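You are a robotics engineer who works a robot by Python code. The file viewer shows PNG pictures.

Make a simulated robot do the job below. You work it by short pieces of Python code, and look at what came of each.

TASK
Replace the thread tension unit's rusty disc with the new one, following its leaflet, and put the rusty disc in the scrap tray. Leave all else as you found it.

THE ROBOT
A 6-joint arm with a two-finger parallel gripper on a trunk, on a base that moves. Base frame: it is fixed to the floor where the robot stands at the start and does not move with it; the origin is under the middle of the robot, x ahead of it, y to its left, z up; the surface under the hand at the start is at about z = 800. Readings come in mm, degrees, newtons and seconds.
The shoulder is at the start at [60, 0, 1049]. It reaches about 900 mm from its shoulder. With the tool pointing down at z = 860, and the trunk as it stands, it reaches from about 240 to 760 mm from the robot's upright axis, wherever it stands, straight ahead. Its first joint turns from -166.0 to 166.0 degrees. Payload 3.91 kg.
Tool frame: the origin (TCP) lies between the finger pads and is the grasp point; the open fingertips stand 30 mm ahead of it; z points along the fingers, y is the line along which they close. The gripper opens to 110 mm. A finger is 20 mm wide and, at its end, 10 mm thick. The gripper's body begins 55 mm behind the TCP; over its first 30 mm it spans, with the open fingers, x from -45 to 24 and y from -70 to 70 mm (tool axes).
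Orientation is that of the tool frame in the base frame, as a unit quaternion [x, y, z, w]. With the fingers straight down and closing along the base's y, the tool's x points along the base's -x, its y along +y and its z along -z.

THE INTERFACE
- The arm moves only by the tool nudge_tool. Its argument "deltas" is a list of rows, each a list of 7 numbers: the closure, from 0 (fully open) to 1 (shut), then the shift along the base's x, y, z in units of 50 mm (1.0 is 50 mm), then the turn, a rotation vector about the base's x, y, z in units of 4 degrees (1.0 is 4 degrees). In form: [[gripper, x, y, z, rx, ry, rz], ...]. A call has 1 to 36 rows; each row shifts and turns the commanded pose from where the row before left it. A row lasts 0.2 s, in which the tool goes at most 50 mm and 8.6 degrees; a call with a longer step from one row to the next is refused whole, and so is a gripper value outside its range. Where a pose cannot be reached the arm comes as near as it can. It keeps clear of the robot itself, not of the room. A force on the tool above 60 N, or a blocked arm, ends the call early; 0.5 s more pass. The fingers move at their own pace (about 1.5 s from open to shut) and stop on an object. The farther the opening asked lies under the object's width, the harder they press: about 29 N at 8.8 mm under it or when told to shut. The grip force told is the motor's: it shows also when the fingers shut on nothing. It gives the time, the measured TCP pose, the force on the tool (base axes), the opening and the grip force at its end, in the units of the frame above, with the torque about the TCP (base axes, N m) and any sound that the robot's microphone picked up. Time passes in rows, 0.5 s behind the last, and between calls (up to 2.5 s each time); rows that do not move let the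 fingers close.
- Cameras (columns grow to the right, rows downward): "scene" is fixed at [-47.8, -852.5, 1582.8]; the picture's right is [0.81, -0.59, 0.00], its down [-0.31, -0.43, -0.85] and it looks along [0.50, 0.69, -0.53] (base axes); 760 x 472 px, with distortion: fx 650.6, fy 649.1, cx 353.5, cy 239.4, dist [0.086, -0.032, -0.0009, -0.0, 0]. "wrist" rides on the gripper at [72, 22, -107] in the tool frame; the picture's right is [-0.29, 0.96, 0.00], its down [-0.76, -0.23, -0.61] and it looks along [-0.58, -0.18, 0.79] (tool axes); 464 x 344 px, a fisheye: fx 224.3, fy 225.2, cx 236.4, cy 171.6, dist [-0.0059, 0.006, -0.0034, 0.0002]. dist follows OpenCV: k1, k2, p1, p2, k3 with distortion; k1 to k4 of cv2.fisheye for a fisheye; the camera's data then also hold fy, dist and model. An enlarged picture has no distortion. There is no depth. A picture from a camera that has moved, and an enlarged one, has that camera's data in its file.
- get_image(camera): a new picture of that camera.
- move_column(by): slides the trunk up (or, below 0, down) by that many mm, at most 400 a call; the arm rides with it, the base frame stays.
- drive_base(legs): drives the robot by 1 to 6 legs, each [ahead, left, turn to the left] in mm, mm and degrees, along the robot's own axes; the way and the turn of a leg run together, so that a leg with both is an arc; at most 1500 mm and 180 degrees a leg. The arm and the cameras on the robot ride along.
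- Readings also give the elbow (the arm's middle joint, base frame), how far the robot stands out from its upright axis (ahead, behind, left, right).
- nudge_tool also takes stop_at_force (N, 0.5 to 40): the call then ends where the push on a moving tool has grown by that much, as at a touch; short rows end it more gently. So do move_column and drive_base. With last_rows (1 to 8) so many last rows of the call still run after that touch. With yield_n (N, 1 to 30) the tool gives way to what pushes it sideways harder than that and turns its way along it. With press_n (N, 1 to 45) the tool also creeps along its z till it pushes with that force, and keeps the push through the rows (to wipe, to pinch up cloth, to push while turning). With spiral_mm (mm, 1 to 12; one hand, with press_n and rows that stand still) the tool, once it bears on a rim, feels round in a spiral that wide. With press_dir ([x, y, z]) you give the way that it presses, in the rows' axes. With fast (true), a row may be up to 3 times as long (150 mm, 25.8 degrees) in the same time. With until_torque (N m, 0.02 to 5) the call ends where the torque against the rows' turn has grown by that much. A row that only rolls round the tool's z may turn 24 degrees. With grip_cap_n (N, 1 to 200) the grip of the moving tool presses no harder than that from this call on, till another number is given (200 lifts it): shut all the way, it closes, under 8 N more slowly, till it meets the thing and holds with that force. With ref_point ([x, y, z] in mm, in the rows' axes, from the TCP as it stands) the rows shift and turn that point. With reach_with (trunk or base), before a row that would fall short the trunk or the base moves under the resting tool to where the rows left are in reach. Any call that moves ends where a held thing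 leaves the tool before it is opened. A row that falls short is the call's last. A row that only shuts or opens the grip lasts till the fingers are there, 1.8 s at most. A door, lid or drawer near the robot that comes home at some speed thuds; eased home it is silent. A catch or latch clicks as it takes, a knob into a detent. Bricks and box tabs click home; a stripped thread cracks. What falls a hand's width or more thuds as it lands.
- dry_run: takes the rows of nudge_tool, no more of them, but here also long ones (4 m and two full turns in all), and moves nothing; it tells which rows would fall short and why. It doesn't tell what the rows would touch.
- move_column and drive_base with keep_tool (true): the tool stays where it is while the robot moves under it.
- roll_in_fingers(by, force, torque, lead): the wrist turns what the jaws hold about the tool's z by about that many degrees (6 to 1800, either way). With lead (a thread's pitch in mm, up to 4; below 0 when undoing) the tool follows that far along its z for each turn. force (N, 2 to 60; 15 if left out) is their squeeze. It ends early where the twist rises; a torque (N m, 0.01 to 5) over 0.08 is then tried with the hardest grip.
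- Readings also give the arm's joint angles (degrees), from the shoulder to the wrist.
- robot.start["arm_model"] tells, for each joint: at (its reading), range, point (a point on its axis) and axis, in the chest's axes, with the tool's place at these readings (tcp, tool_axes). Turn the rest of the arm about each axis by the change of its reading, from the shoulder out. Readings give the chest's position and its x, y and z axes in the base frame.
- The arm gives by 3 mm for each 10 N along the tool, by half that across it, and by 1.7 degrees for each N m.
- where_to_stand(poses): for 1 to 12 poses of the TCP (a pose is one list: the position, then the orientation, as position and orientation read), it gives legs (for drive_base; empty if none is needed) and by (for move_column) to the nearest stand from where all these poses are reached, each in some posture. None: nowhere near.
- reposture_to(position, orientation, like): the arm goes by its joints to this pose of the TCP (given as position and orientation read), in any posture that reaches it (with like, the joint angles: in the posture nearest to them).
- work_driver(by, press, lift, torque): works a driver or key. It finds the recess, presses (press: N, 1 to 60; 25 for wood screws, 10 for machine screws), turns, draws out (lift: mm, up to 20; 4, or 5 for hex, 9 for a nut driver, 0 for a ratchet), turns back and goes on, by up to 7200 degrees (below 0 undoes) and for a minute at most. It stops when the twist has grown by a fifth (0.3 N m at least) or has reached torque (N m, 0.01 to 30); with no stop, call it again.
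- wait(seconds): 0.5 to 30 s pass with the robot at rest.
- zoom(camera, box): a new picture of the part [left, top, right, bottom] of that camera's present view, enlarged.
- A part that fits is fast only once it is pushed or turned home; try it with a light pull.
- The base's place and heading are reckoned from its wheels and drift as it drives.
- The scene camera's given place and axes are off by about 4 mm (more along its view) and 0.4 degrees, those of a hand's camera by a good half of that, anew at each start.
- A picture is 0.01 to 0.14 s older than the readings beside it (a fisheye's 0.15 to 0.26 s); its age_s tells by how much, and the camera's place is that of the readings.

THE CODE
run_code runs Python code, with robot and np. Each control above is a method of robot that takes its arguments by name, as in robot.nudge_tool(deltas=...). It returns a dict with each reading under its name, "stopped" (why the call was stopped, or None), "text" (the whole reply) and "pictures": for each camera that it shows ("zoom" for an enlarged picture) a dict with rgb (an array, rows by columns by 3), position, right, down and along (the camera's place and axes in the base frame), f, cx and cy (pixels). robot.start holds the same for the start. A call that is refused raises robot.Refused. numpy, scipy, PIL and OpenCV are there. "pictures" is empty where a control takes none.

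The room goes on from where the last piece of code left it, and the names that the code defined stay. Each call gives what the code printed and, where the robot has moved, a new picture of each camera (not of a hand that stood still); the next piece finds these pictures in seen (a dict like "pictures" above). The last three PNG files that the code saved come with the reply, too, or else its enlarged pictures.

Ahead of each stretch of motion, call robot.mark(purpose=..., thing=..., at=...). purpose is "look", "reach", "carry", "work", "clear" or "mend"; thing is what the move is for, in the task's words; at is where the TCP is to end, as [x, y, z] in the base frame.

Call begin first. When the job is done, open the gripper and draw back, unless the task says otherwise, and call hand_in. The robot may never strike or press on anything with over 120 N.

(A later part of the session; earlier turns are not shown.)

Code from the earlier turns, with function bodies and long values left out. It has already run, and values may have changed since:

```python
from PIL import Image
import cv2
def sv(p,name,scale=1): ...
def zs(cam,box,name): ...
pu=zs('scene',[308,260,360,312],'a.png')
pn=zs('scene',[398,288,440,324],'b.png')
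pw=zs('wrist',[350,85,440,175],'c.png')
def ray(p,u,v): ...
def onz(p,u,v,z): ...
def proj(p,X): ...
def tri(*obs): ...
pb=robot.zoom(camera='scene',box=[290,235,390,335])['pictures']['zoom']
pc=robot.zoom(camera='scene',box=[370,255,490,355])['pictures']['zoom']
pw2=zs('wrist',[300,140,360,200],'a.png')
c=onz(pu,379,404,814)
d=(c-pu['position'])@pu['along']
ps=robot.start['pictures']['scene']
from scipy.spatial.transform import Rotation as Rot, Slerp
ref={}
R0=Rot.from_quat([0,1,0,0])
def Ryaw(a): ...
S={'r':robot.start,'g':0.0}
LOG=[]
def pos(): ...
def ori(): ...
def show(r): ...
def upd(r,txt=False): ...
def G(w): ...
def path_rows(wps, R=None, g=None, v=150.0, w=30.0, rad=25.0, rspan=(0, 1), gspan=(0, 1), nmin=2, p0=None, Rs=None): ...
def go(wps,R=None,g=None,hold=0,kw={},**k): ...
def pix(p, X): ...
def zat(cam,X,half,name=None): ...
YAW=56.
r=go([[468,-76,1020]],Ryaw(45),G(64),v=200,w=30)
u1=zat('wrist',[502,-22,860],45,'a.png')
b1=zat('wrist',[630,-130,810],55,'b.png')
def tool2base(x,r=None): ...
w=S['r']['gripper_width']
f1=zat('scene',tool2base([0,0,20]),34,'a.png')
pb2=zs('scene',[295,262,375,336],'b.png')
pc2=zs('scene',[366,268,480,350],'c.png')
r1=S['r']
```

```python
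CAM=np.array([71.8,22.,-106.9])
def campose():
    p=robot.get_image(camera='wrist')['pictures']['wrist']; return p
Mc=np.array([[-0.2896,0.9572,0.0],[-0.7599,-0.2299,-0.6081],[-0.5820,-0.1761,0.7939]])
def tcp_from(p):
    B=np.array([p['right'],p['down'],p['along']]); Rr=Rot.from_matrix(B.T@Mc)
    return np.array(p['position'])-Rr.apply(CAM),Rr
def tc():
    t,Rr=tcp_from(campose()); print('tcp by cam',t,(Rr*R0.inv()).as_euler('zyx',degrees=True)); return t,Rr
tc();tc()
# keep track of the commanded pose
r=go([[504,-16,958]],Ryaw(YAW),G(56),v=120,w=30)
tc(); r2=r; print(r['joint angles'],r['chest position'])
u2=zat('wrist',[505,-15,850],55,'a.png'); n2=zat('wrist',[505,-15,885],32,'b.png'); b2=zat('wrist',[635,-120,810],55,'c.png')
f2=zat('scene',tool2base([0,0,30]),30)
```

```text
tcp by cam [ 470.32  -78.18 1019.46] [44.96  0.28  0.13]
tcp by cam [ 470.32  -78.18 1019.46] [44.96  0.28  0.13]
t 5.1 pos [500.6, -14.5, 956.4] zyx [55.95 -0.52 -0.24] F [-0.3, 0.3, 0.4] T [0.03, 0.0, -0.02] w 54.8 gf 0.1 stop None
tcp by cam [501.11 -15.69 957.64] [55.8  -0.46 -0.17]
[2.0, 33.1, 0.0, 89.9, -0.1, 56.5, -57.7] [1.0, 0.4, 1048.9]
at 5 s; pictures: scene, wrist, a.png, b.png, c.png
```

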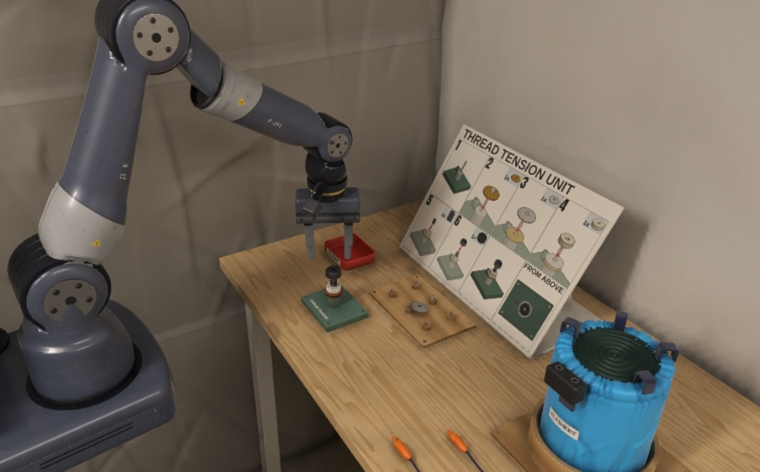

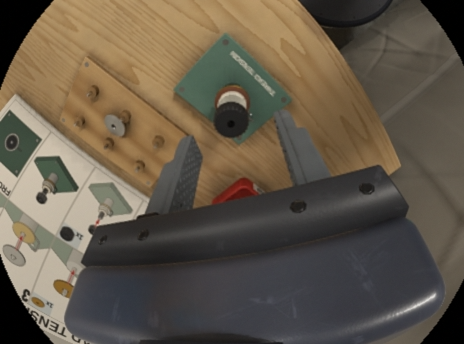

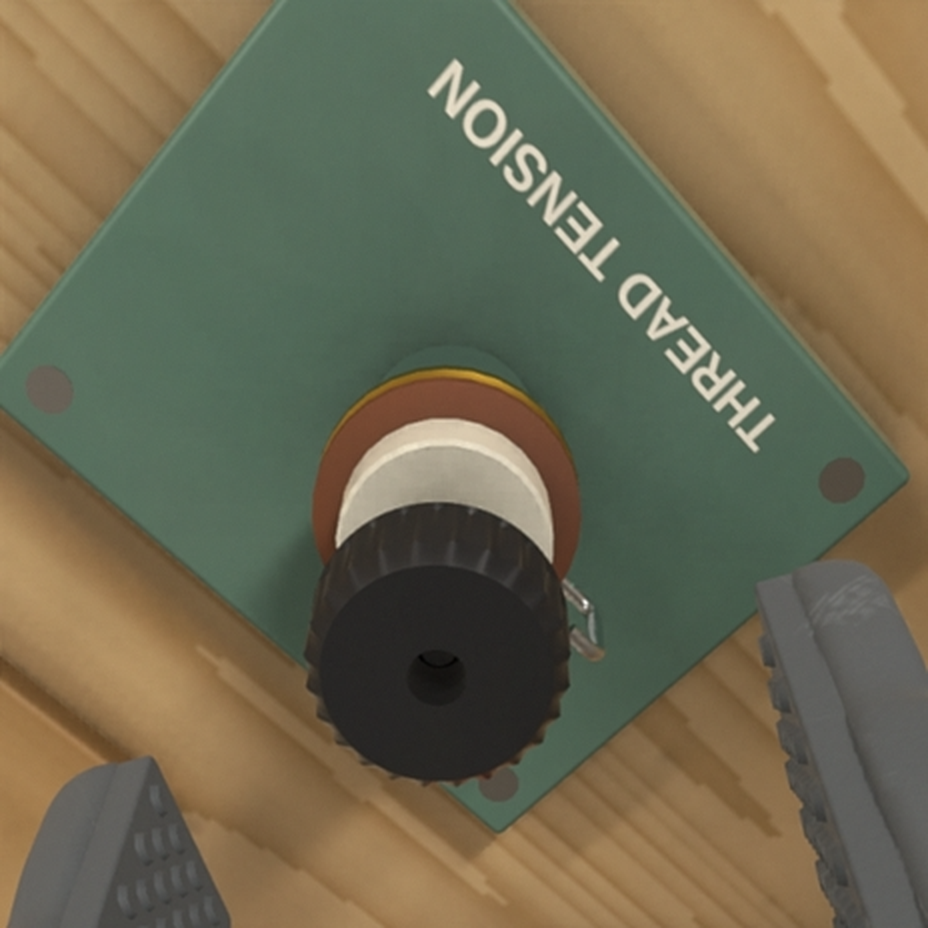

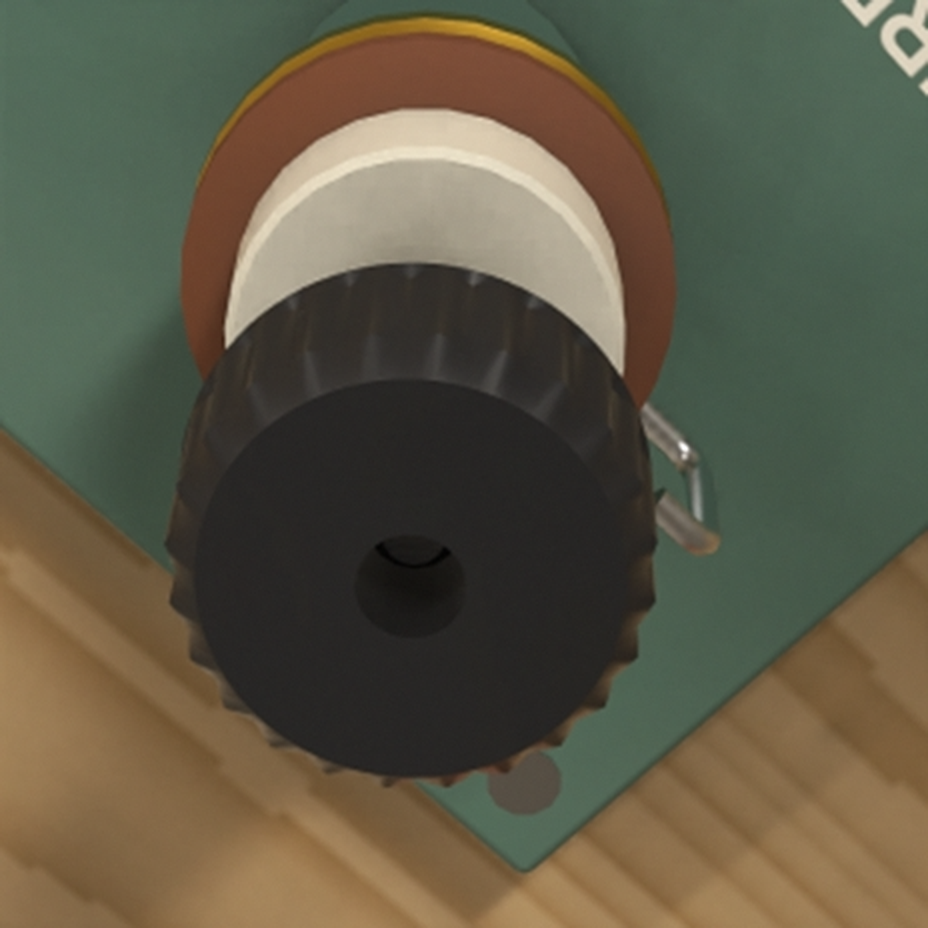

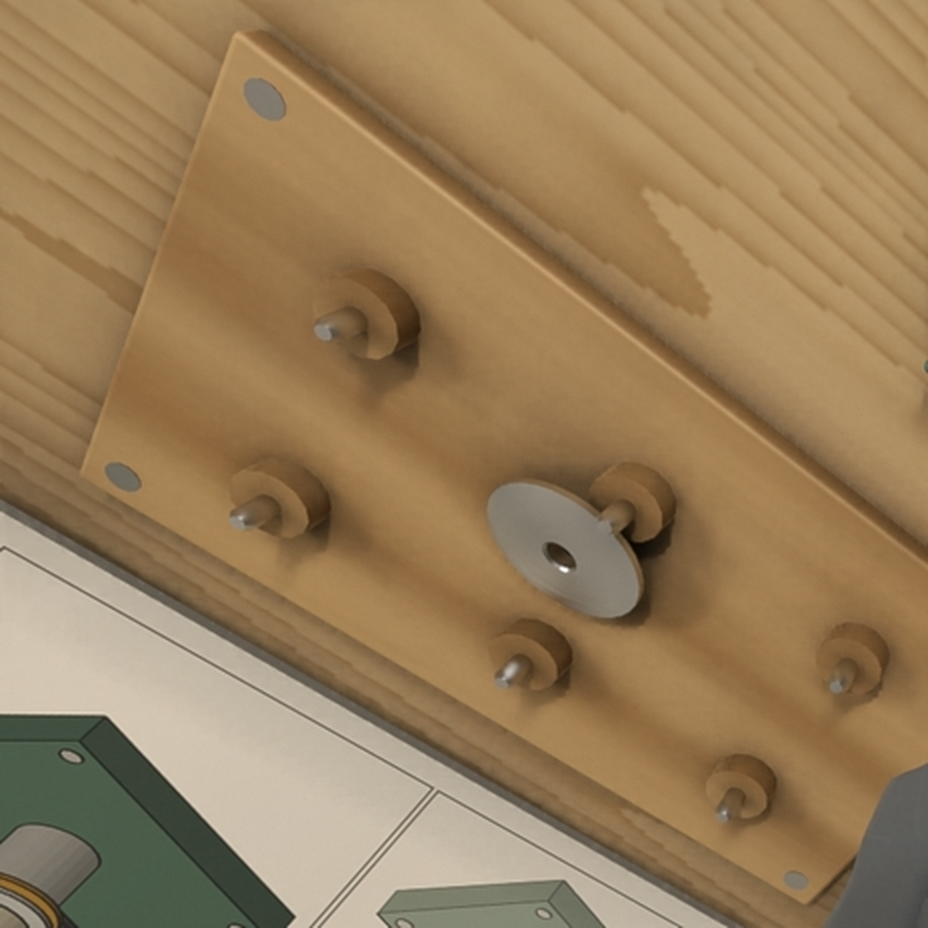

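```python
from scipy.optimize import least_squares
OBS=[] # (view id, picture, name, u, v)
def add(view,p,d,sc=1):
    for k,(u,v) in d.items(): OBS.append((view,p,k,(u+.5)/sc-.5,(v+.5)/sc-.5))
add('s',pb2,dict(PA=(195,224.5),PB=(338.5,393),PC=(556.5,314.5),BA=(630.5,190.5),nut=(369,46.5)))
add('s',pc2,dict(BA=(101,137.5),BB=(389.5,422.5),BC=(651.5,318),BD=(347,52),PC=(34,249),g1=(205.5,118),g2=(340.5,71),g3=(300,207.5),g4=(438,157),g5=(402,303),g6=(542.5,249.5),disc=(360,218)))
add(0,pw,dict(PA=(206,170),PB=(69,195),nut=(199,276))); add(0,pw2,dict(BB=(100.5,161.5),g5=(195,230)))
add(1,u1,dict(PB=(320,28),PC=(44.5,441),BA=(117.5,808),nut=(485,682)),2)
add(1,b1,dict(BB=(273,190),BC=(140,543),BD=(784,834),g5=(343,387),g6=(263,570),g1=(825,632),g2=(718,780)),2)
add(2,u2,dict(PA=(841.5,480),PC=(50,389),PD=(499,783),nut=(436.5,677)),2)
add(2,b2,dict(BB=(265,99),BC=(122.5,477),BD=(796,880),g5=(323,332),g6=(238,522),g3=(606,527),g4=(503,681),g1=(837,686),g2=(724,816),disc=(559,557)),2)
FOB=[] # (view, camera, picture, sx, sy, u, v)
def addf(view,cam,p,sx,sy,u,v,sc=1): FOB.append((view,cam,p,sx,sy,(u+.5)/sc-.5,(v+.5)/sc-.5))
addf(1,'s',f1,1,-1,512,343); addf(1,'s',f1,1,1,243,317)
addf(1,'w',b1,1,-1,683,416,2); addf(1,'w',b1,-1,-1,762,573,2); addf(1,'w',u1,1,1,631,332,2)
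addf(2,'w',u2,1,-1,151,756,2); addf(2,'w',u2,1,1,755,585,2)
addf(0,'s',pu,1,1,160,138); addf(0,'s',pu,-1,1,270,94)
VP={0:pw,1:u1,2:u2}; VW={0:110,1:64,2:56}
SB=np.array([pu['right'],pu['down'],pu['along']]); SP=np.array(pu['position'])
def bundle(verbose=True):
    global MAP,SC,WM,POSE
    names=sorted({o[2] for o in OBS}); views=sorted(VP)
    X0={}
    for n in names:
        ob=[(o[1],o[3],o[4]) for o in OBS if o[2]==n]; X0[n]=tri(*ob)[0]
    T0={v:tcp_from(VP[v]) for v in views}
    def unpack(x):
        sc=(SP+x[0:3], SB@Rot.from_rotvec(x[3:6],degrees=True).as_matrix().T)
        wm=(CAM+x[6:9], Mc@Rot.from_rotvec(x[9:12],degrees=True).as_matrix().T)
        i=12; po={}
        for v in views:
            po[v]=(T0[v][0]+x[i:i+3],Rot.from_rotvec(x[i+3:i+6],degrees=True)*T0[v][1],VW[v]+x[i+6]); i+=7
        mp={n:X0[n]+x[i+3*j:i+3*j+3] for j,n in enumerate(names)}
        return sc,wm,po,mp
    def pr(p,C): return np.array([p['cx']+p['f']*C[0]/C[2],p['cy']+p['f']*C[1]/C[2]])
    def res(x):
        sc,wm,po,mp=unpack(x); out=[]
        for v,p,n,u,vv in OBS:
            C=sc[1]@(mp[n]-sc[0]) if v=='s' else wm[1]@(po[v][1].inv().apply(mp[n]-po[v][0])-wm[0])
            out+=list((pr(p,C)-[u,vv])/0.6)
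        for v,c,p,sx,sy,u,vv in FOB:
            Xt=np.array([10*sx,sy*po[v][2]/2,30])
            C=wm[1]@(Xt-wm[0]) if c=='w' else sc[1]@(po[v][0]+po[v][1].apply(Xt)-sc[0])
            out+=list((pr(p,C)-[u,vv])/1.2)
        out+=list(x[0:3]/5)+list(x[3:6]/.4)+list(x[6:9]/2.5)+list(x[9:12]/.25)
        for k,v in enumerate(views): y=x[12+7*k:19+7*k]; out+=list(y[:3]/.6)+list(y[3:6]/.1)+[y[6]/4]
        for grp in (['PA','PB','PC','PD'],['BA','BB','BC','BD'],['g1','g2','g3','g4','g5','g6']):
            zz=np.array([mp[n][2] for n in grp]); out+=list((zz-zz.mean())/.05)
        return np.array(out)
    s=least_squares(res,np.zeros(12+7*len(views)+3*len(names)),loss='soft_l1',f_scale=2)
    SC,WM,POSE,MAP=unpack(s.x)
    if verbose:
        print('scene',s.x[:6],'wrist',s.x[6:12])
        for k,v in enumerate(views): print(v,s.x[12+7*k:19+7*k],POSE[v][0])
        cov=np.linalg.inv(s.jac.T@s.jac); sd=np.sqrt(np.diag(cov))[12+7*len(views):].reshape(-1,3)
        for n,e in zip(names,sd): print(n,MAP[n],e)
        rr=res(s.x); n=2*len(OBS); print('rms px',np.sqrt((rr[:n]**2).mean())*.6,'fing',rr[n:n+2*len(FOB)]*1.2)
        for o,e in zip(OBS,rr[:n].reshape(-1,2)*.6):
            if np.abs(e).max()>1.2: print(o[0],o[2],e)
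bundle()
sv(f2,'a.png')
```

```text
scene [ 0.77 -6.75  2.35  0.44 -0.27  0.29] wrist [-0.88 -0.09  1.19  0.13 -0.23  0.11]
0 [ 0.14 -0.2   0.1   0.   -0.01 -0.06  1.24] [ 323.53 -310.83 1127.1 ]
1 [-0.22  0.23 -0.26 -0.01  0.03  0.02  3.02] [ 470.11  -77.95 1019.19]
2 [ 0.06  0.05  0.13  0.03 -0.03 -0.04  0.9 ] [501.17 -15.64 957.76]
BA [602.33 -22.48 807.86] [0.95 0.81 0.99]
BB [ 584.94 -196.11  807.86] [0.93 0.63 0.98]
BC [ 688.68 -206.56  807.87] [1.23 0.77 0.99]
BD [705.96 -32.99 807.86] [1.28 0.94 0.99]
PA [477.18  35.57 813.62] [0.67 0.73 0.9 ]
PB [467.71 -58.49 813.62] [0.64 0.57 0.9 ]
PC [541.64 -65.72 813.62] [0.76 0.6  0.9 ]
PD [551.07  28.24 813.62] [0.81 0.81 0.9 ]
disc [ 637.83 -119.28  817.11] [1.04 0.7  0.98]
g1 [623.32 -53.91 825.67] [0.96 0.74 0.92]
g2 [679.2  -59.46 825.66] [1.13 0.82 0.93]
g3 [ 617.54 -111.59  825.66] [0.95 0.67 0.92]
g4 [ 673.3  -117.3   825.66] [1.12 0.75 0.92]
g5 [ 611.76 -169.62  825.67] [0.94 0.64 0.92]
g6 [ 667.55 -175.18  825.66] [1.11 0.72 0.92]
nut [509.26 -15.2  895.6 ] [0.59 0.57 0.75]
rms px 0.24124832214534112 fing [ 0.83 -0.34  0.19  0.2   0.11 -0.11  1.15  2.26 -0.17 -0.96 -0.14 -0.48
 -0.08 -0.16 -2.87  0.75  3.09 -0.8 ]
at 5 s; pictures: a.png
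```

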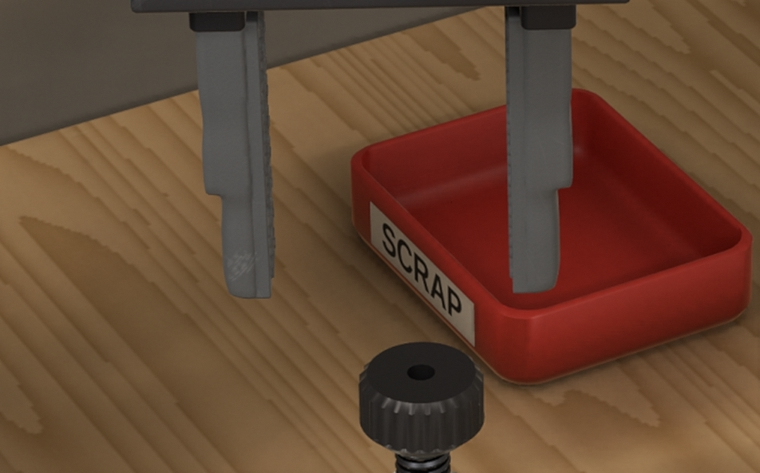

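```python
addf(2,'s',f2,1,-1,513,292); addf(2,'s',f2,1,1,270,298)
bundle(False); print(MAP['nut'],(MAP['PA']+MAP['PC']+MAP['PB']+MAP['PD'])/4, WM[0])
def fix(p,pose=None):
    q=dict(p)
    if np.linalg.norm(np.array(p['position'])-SP)<1: q['position']=SC[0]; B=SC[1]
    else:
        t,Rr=pose[:2] if pose is not None else tcp_from(p)
        q['position']=t+Rr.apply(WM[0]); B=Rr.apply(WM[1])
    q['right'],q['down'],q['along']=B; return q
def circ(c,r,n=(0,0,1),N=72):
    n=np.array(n,float);n/=np.linalg.norm(n);a=np.cross(n,[0,1,0]);a/=np.linalg.norm(a);b=np.cross(n,a)
    t=np.linspace(0,2*np.pi,N,endpoint=False)[:,None]; return np.array(c)+r*(np.cos(t)*a+np.sin(t)*b)
def over(p,sets,name,sc=2,gam=0.7,crop=None):
    im=cv2.resize(p['rgb'],None,fx=sc,fy=sc,interpolation=cv2.INTER_CUBIC); im=(255*(im/255.)**gam).astype(np.uint8)
    cols=[(0,255,0),(255,0,255),(0,255,255),(255,255,0),(255,0,0),(80,80,255)]
    for i,X in enumerate(sets):
        for u,v in (proj(p,X)+.5)*sc-.5: cv2.circle(im,(int(round(u*8)),int(round(v*8))),6,cols[i%6],-1,cv2.LINE_AA,3)
    if crop: im=im[crop[1]:crop[3],crop[0]:crop[2]]
    Image.fromarray(im).save(name)
AX=(MAP['PA']+MAP['PC']+MAP['PB']+MAP['PD'])[:2]/4
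def zfront(p,u,v,r,ax=None):
    # height at which a ray meets the near side (r>0) of an upright cylinder
    ax=AX if ax is None else ax
    o,d=ray(p,u,v); h=np.linalg.norm(d[:2]); s=((ax-o[:2])@d[:2]/h-r)/h; X=o+s*d
    return round(X[2],2), round(float(np.cross(np.r_[d[:2]/h,0],np.r_[X[:2]-ax,0])[2]),2)
q=fix(zat('scene',[*AX,868],20)); over(q,[],'a.png'); qs0=q
print(q['f'],(np.r_[AX,868]-q['position'])@q['along']/q['f'])
```

```text
[509.29 -15.21 895.59] [509.44 -15.09 813.59] [  70.9    21.9  -105.64]
7667.3 0.16127282346368188
at 5 s; pictures: a.png
```

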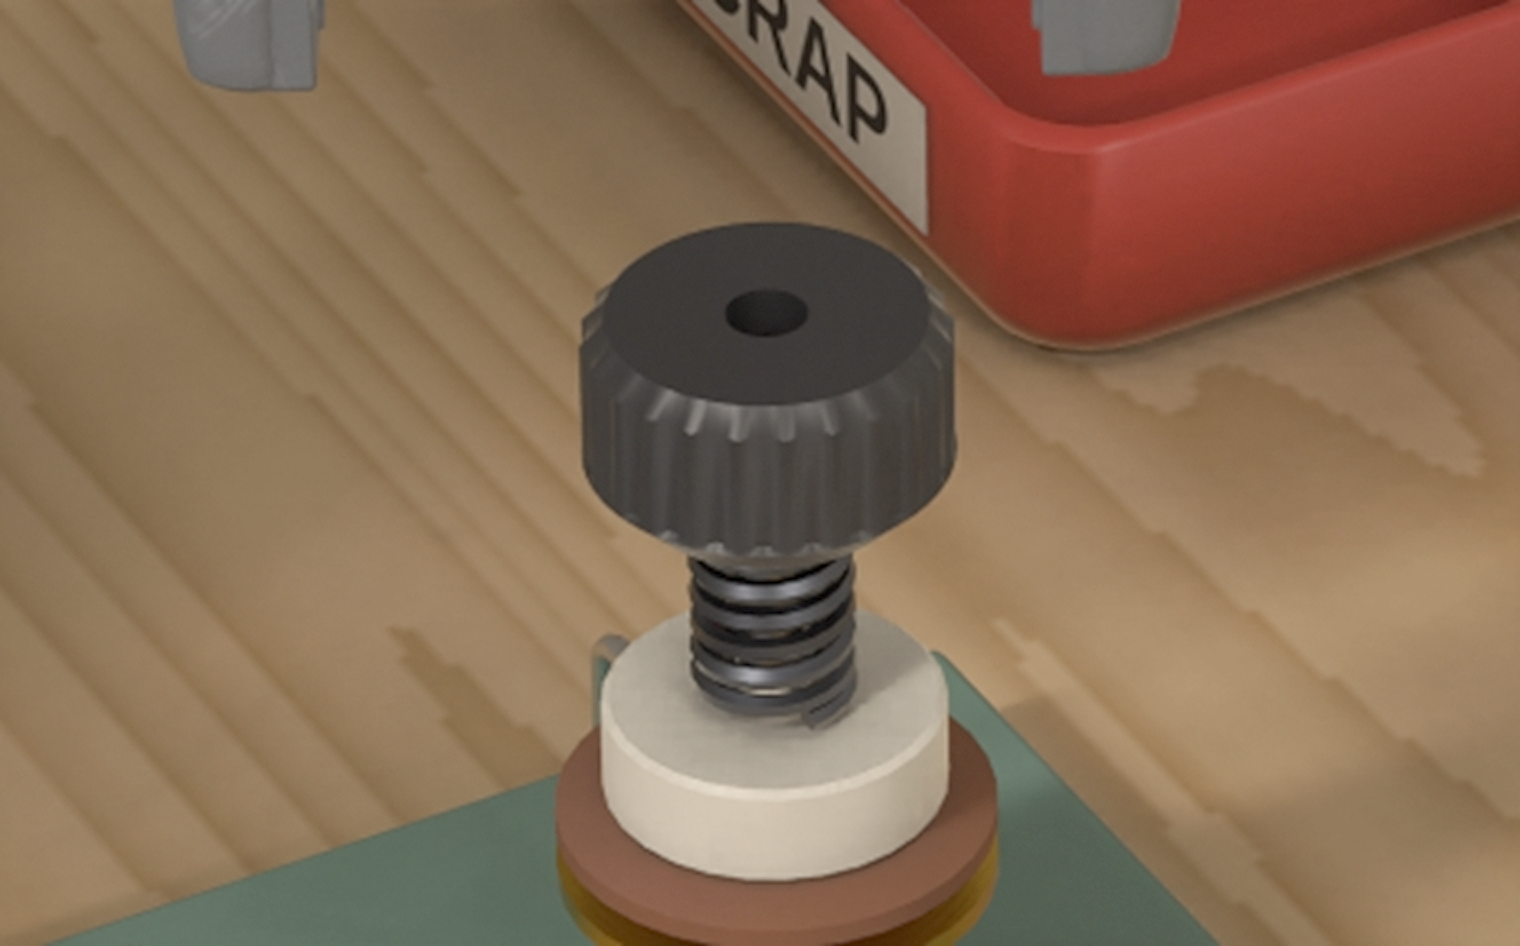

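```python
print('nut top',zfront(q,767/2,312/2,0),'edge top',zfront(q,767/2,440/2,15),'edge bot',zfront(q,767/2,556/2,15),'bottom',zfront(q,767/2,577/2,13))
print('spacer top',zfront(q,775/2,790/2,13.4),'spacer bottom',zfront(q,775/2,880/2,14))
q1=fix(zat('scene',[*AX,846],14)); over(q1,[],'a.png')
q2=fix(zat('scene',MAP['disc'],15)); over(q2,[],'b.png')
q3=fix(zat('wrist',MAP['disc'],20),POSE[2]); over(q3,[],'c.png')
```

```text
nut top (np.float64(895.52), -0.09) edge top (np.float64(893.54), 0.12) edge bot (np.float64(882.36), 0.31) bottom (np.float64(878.9), 0.35)
spacer top (np.float64(858.28), 0.06) spacer bottom (np.float64(849.79), 0.21)
at 5 s; pictures: a.png, b.png, c.png
```

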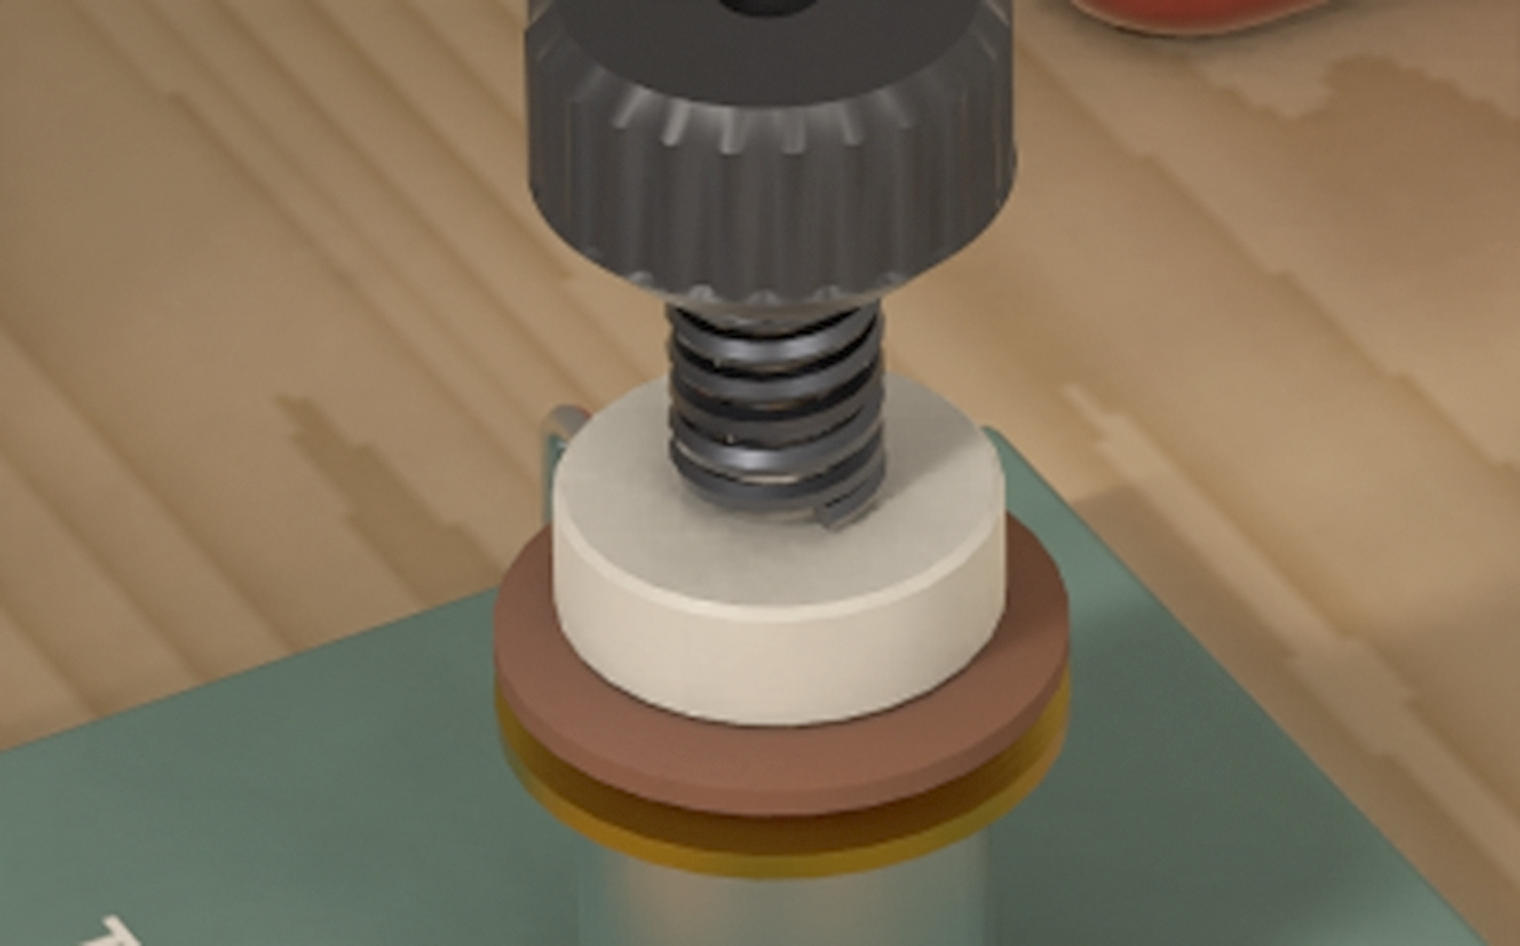

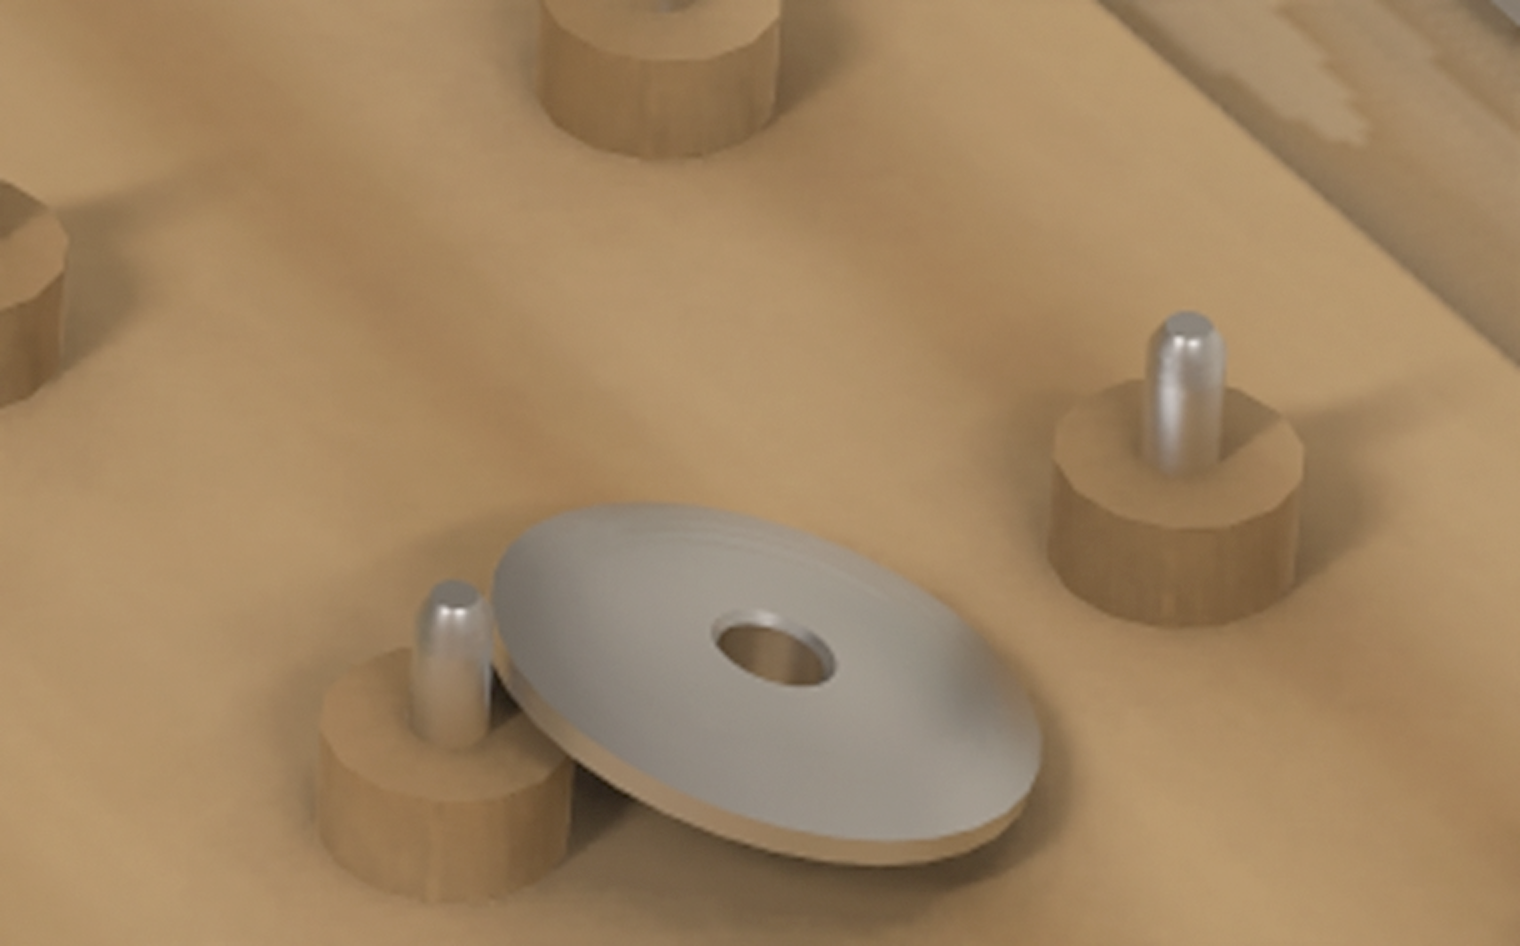

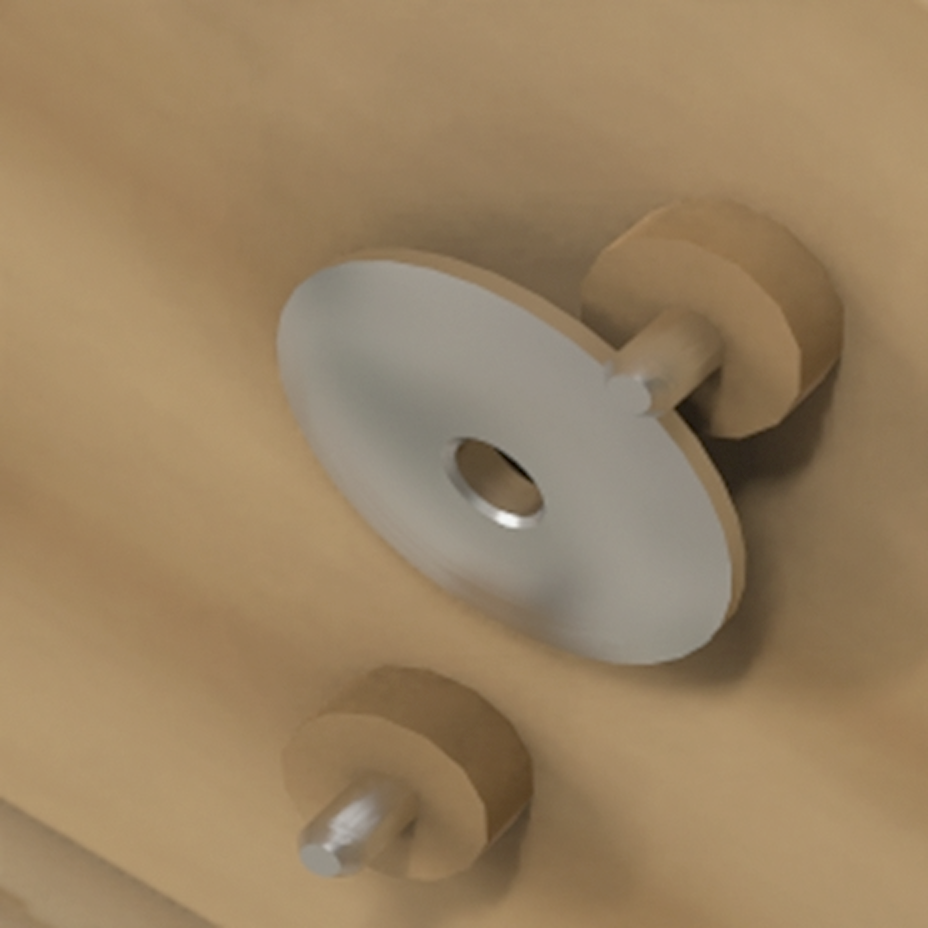

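```python
mm=(np.r_[AX,846]-q1['position'])@q1['along']/q1['f']/2
print('disc dia',(1070-494)*mm,'spacer',(1006-554)*mm,'spring',(886-669)*mm,'nut',(1015-527)*mm)
for n,v in (('rust top',789),('rust bot',816),('brass top',855),('brass bot',879)): print(n,zfront(q1,782/2,v/2,18))
print('spring bottom',zfront(q1,777/2,535/2,6.5))
g4=MAP['g4']; mm=(g4-q2['position'])@q2['along']/q2['f']/2
print('pin dia',(1224-1146)*mm,'boss',(1303-1052)*mm,'boss top',zfront(q2,1177/2,528/2,8,g4[:2]),'boss bottom',zfront(q2,1175/2,624/2,8,g4[:2]))
rimS=[(493,585),(520,533),(580,508),(640,502),(700,507),(800,535),(900,582),(980,645),(1025,700),(1041,745),(1025,798),(960,832),(880,840),(800,831),(700,800),(600,745),(530,678),(500,625)]
rimW=[(278,340),(292,292),(330,267),(380,261),(440,271),(520,305),(580,347),(670,435),(710,500),(731,570),(720,628),(680,657),(630,664),(560,650),(480,612),(400,552),(330,472),(290,400)]
def fitdisc(obs,x0,r=None):
    def res(x):
        c=x[:3]; n=np.array([x[3],x[4],1.]); n/=np.linalg.norm(n); out=[]
        for p,pts in obs:
            for u,v in pts:
                o,d=ray(p,(u+.5)/2-.5,(v+.5)/2-.5); X=o+d*((c-o)@n)/(d@n); out.append(np.linalg.norm(X-c)-(r or x[5]))
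        return out
    s=least_squares(res,x0,loss='soft_l1',f_scale=.15); n=np.r_[s.x[3:5],1];n/=np.linalg.norm(n)
    print('centre',s.x[:3],'n',n.round(3).tolist(),'tilt',np.degrees(np.arccos(n[2])),'az',np.degrees(np.arctan2(n[1],n[0])),'r',s.x[5],'rms',np.std(s.fun)); return s.x[:3],n
dc,dn=fitdisc([(q2,rimS),(q3,rimW)],[*MAP['disc'],.3,-.1,18])
print('dome',(MAP['disc']-dc)@dn)
# thread guide
print('guide top',tri((q1,566/2,414/2),(fix(n2,POSE[2]),703/2,543/2)), tri((fix(u1,POSE[1]),600/2,601/2),(q1,566/2,414/2)))
qt=fix(f2)
for z in (820,822,824): print(z,[onz(qt,u,v,z) for u,v in [(353,155),(590,90),(750,238),(520,315)]])
print(onz(qt,520,383,799.6))
```

```text
disc dia 35.98694451300871 spacer 28.239755069235997 spring 13.557581526602238 nut 30.488939101299042
rust top (np.float64(847.94), 0.15)
rust bot (np.float64(845.87), 0.18)
brass top (np.float64(842.88), 0.23)
brass bot (np.float64(841.03), 0.26)
spring bottom (np.float64(858.9), 0.13)
pin dia 4.95558339232734 boss 15.946813224027723 boss top (np.float64(815.58), -0.28) boss bottom (np.float64(807.98), -0.63)
centre [ 637.67 -119.02  815.34] n [0.255, -0.089, 0.963] tilt 15.661865981776673 az -19.228522746388528 r 18.051875716717337 rms 0.29974217947801013
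dome 1.7074560566426793
guide top (array([512.51,  14.18, 845.12]), [0.18, 0.18]) (array([512.23,  13.69, 845.53]), [0.15, 0.15])
820 [array([615.75, 178.88, 820.  ]), array([691.08, 168.65, 820.  ]), array([680.92,  78.75, 820.  ]), array([607.32,  84.38, 820.  ])]
822 [array([614.01, 176.16, 822.  ]), array([689.15, 165.96, 822.  ]), array([679.02,  76.3 , 822.  ]), array([605.61,  81.91, 822.  ])]
824 [array([612.28, 173.45, 824.  ]), array([687.22, 163.28, 824.  ]), array([677.12,  73.85, 824.  ]), array([603.9 ,  79.44, 824.  ])]
[605.69  82.28 799.6 ]
at 5 s; pictures: none, as the robot has not moved
```

```python
st=robot.start
Rc=(Ryaw(YAW)*Rot.from_quat(r1['orientation']).inv())*(Ryaw(45)*Rot.from_quat(st['orientation']).inv())*R0
Pc=tcp_from(pw)[0]+np.array([468,-76,1020])-st['position']+np.array([504,-16,958])-r1['position']
print(Pc,(Rc*R0.inv()).as_euler('zyx',degrees=True))
S['P']=Pc; S['R']=Rc
def meas():
    S['t'],S['Rt']=tcp_from(campose()); return S['t'],S['Rt']
def pos(): return S['t'].copy()
def ori(): return S['Rt']
def eul(Rr): return (Rr*R0.inv()).as_euler('zyx',degrees=True)
def upd(r,txt=False):
    S['r']=r; meas(); LOG.append(({k:v for k,v in r.items() if k!='pictures'},S['t'],S['P'].copy()))
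    print('t',r['time'],'read',r['position'],'cam',S['t'],eul(S['Rt']),'| cmd',S['P'],eul(S['R']),'\n   F',r['wrist_force'],'T',r['wrist_torque'],'w',r['gripper_width'],'gf',r['grip_force'],'stop',r['stopped'])
    known=('time','position','orientation','wrist_force','wrist_torque','gripper_width','grip_force','joint angles','elbow','joints allow','trunk travel','robot x','stands out','chest')
    for l in r['text'].split('\n'):
        if txt or not l.startswith(known): print('   >',l)
    return r
def go(wps,R=None,g=None,hold=0,kw={},**k):
    # absolute targets, from the commanded pose
    rows=path_rows(wps,R,g,p0=S['P'],Rs=S['R'],**k); rows+= [[rows[-1][0],0,0,0,0,0,0]]*hold
    rows=[[float(x) for x in r] for r in rows]
    r=robot.nudge_tool(deltas=rows,**kw); S['g']=rows[-1][0]; S['P']=np.array(wps[-1],float)
    if R is not None: S['R']=R
    return upd(r)
def grip(w,n=1,**kw):
    g=G(w); r=robot.nudge_tool(deltas=[[g,0,0,0,0,0,0]]*n,**kw); S['g']=g; return upd(r)
def sync(): S['P']=pos(); S['R']=ori()
def t2b(x): return pos()+ori().apply(x)
def b2t(x): return ori().inv().apply(np.array(x)-pos())
def A(z,ax=None): return np.r_[AX if ax is None else ax[:2],z]
meas()
robot.mark(purpose='reach',thing='thumb nut',at=[509.4,-15.1,908])
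go([A(935),A(908)],Ryaw(YAW),G(42),v=60,rad=12)
a=fix(zat('wrist',A(890),40)); over(a,[circ(A(895.55),13),circ(A(895.55),3.3,N=24)],'a.png')
b=fix(zat('scene',A(885),20)); over(b,[np.array([t2b([10,y,30]) for y in np.arange(-21,22,3)])],'b.png',sc=1.5)
```

```text
[501.49 -16.34 957.5 ] [55.97 -0.32  0.06]
t 6.6 read [510.5, -15.4, 907.3] cam [509.9  -15.43 906.44] [55.75 -0.11 -0.21] | cmd [509.44 -15.09 908.  ] [56.  0. -0.] 
   F [-0.2, 0.2, -0.5] T [0.0, 0.0, -0.01] w 42.9 gf 0.0 stop None
at 7 s; pictures: scene, wrist, a.png, b.png
```

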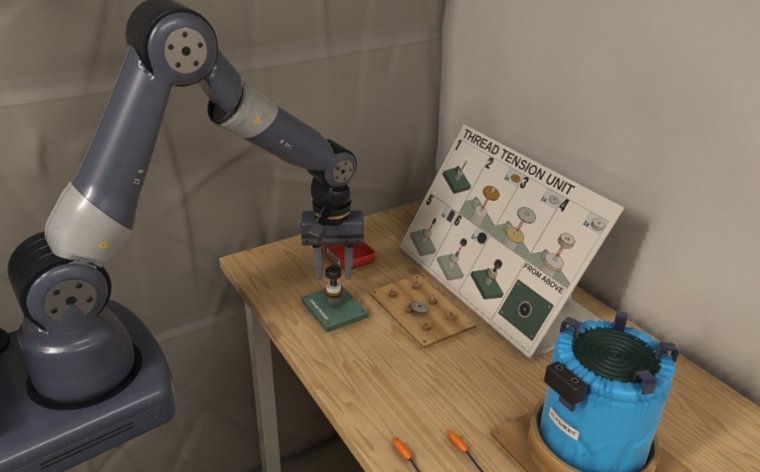

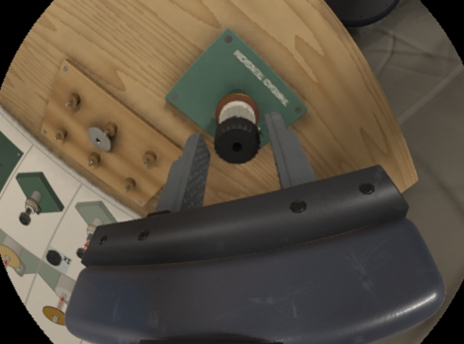

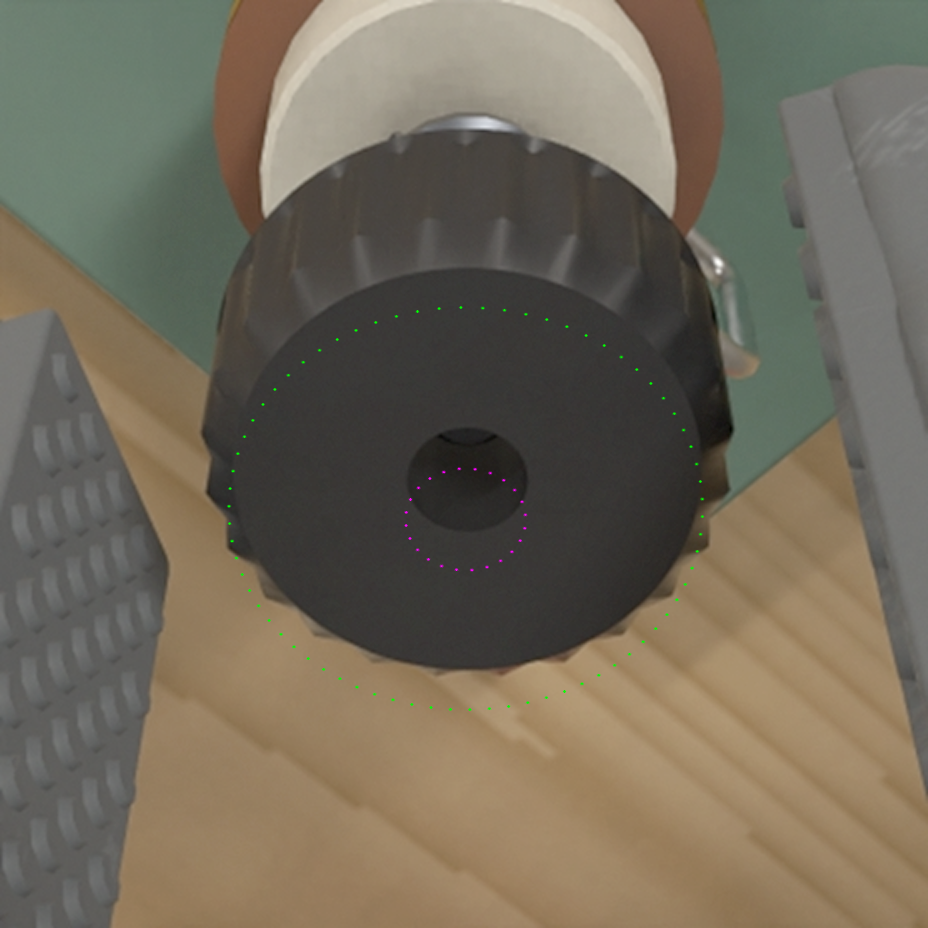

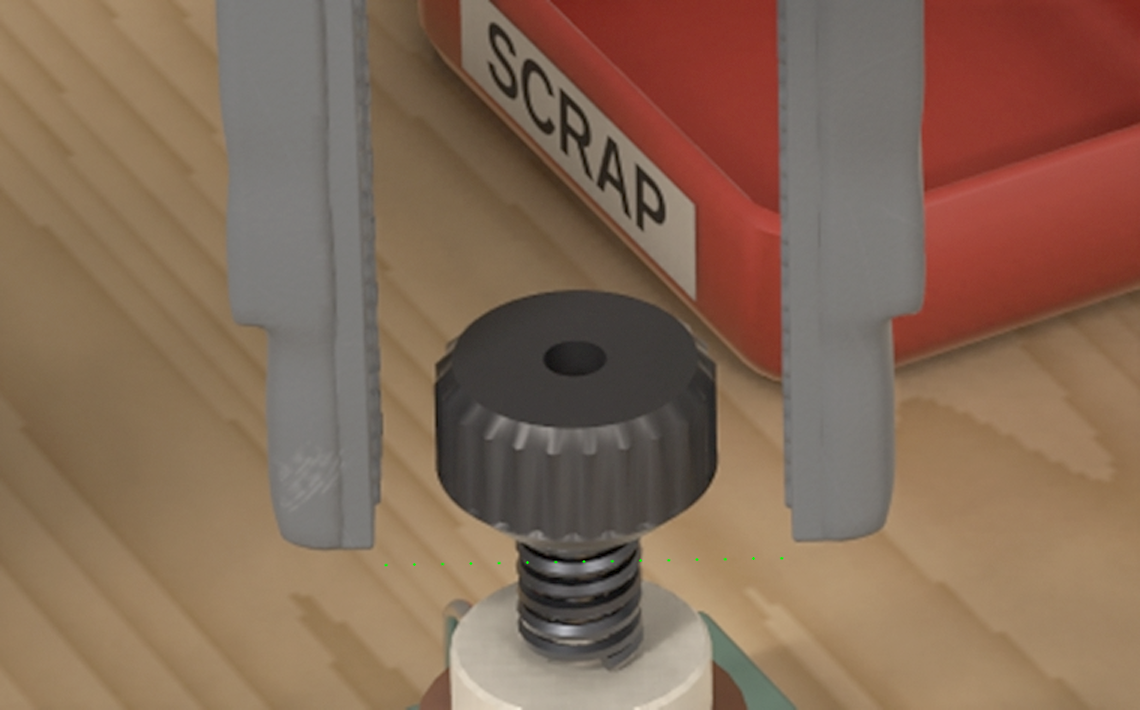

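```python
from scipy.ndimage import map_coordinates, gaussian_filter
def samp(img,uv): return np.stack([map_coordinates(img[...,c],[uv[...,1],uv[...,0]],order=1,mode='nearest') for c in range(3)],-1)
def findcircle(q,X,r,search=5.,e=0.3,n=(0,0,1),arc=None):
    # circle of radius r in the plane through X; gives centre, radius, share of inliers, contrast
    img=gaussian_filter(q['rgb'].astype(float),(1,1,0)); N=48
    U=circ([0,0,0],1,n,N); a,b=U[0],U[N//4]
    if arc is not None: U=U[arc(U)]; N=len(U)
    g=np.arange(-search,search+.01,.25); C=X+g[:,None,None]*a+g[None,:,None]*b; C=C.reshape(-1,3)
    def at(P): return samp(img,proj(q,P.reshape(-1,3)).reshape(*P.shape[:-1],2))
    d=np.linalg.norm(at(C[:,None]+U*(r+e))-at(C[:,None]+U*(r-e)),axis=-1)
    sc=np.percentile(d,25,axis=1)+.3*np.minimum(d,30).mean(1); c=C[sc.argmax()]
    rr=np.arange(r-2*e,r+2*e,.02); P=c+U[:,None]*rr[None,:,None]
    dd=np.linalg.norm(at(P+U[:,None]*.1)-at(P-U[:,None]*.1),axis=-1); k=dd.argmax(1)
    pts=np.stack([U@a,U@b],-1)*rr[k][:,None]
    s=least_squares(lambda x:np.linalg.norm(pts-x[:2],axis=1)-x[2],[0,0,r],loss='cauchy',f_scale=.06)
    return c+s.x[0]*a+s.x[1]*b,s.x[2],float((np.abs(s.fun)<.13).mean()),float(sc.max())
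SCR=['PA','PB','PC','PD','BA','BB','BC','BD']
def landmarks(verbose=False):
    full=campose(); ff=fix(full); out={}
    for n in SCR:
        X=MAP[n]; C=X-ff['position']
        if C@ff['along']/np.linalg.norm(C)<0.42: continue
        u,v=pix(ff,X)[0]
        if not(8<u<456 and 8<v<235-0.15*u+10): continue
        h=24; u=np.clip(u,h,464-h); v=np.clip(v,h,344-h)
        p=robot.zoom(camera='wrist',box=[int(u-h),int(v-h),int(u+h),int(v+h)])['pictures']['zoom']; q=fix(p)
        c,r,inl,sc=findcircle(q,X,3.2,search=6)
        if verbose: print(n,c-X,round(r,2),inl,round(sc,1))
        if inl>.8 and abs(r-3.2)<.2 and sc>8: out[n]=(p,*proj(q,c)[0])
    return out,full
L,full=landmarks(True)
for n in SCR:
    p=zat('scene',MAP[n],20); q=fix(p); c,r,inl,sc=findcircle(q,MAP[n],3.2,search=2,e=.5); print('scene',n,c-MAP[n],round(r,2),inl,round(sc,1))
```

```text
PA [-0.96 -1.95  0.  ] 3.49 1.0 14.5
PB [-0.66 -0.22  0.  ] 3.43 1.0 29.9
PC [-1.71 -0.29  0.  ] 3.41 1.0 16.6
PD [-1.08  5.85  0.  ] 3.09 0.2916666666666667 4.2
BA [-2.66 -1.11  0.  ] 3.27 0.5208333333333334 4.6
BB [-2.44  1.77  0.  ] 3.52 0.8541666666666666 25.6
BC [-3.92  1.97  0.  ] 3.59 0.625 31.1
BD [-3.89 -0.54  0.  ] 3.38 0.9791666666666666 25.4
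scene PA [-0.02 -0.03  0.  ] 3.64 0.7916666666666666 17.6
scene PB [0.25 0.38 0.  ] 3.58 0.875 33.0
scene PC [0.12 0.22 0.  ] 3.61 0.8541666666666666 28.2
scene PD [2.05 1.59 0.  ] 3.22 0.25 13.6
scene BA [-0.05  0.03  0.  ] 3.56 0.9375 52.8
scene BB [-0.02  0.02  0.  ] 3.56 0.9583333333333334 60.2
scene BC [-0.03  0.14  0.  ] 3.63 0.7708333333333334 36.4
scene BD [0.08 0.24 0.  ] 3.6 0.8125 41.3
at 7 s; pictures: 067_zoom.png, 068_zoom.png, 069_zoom.png
```

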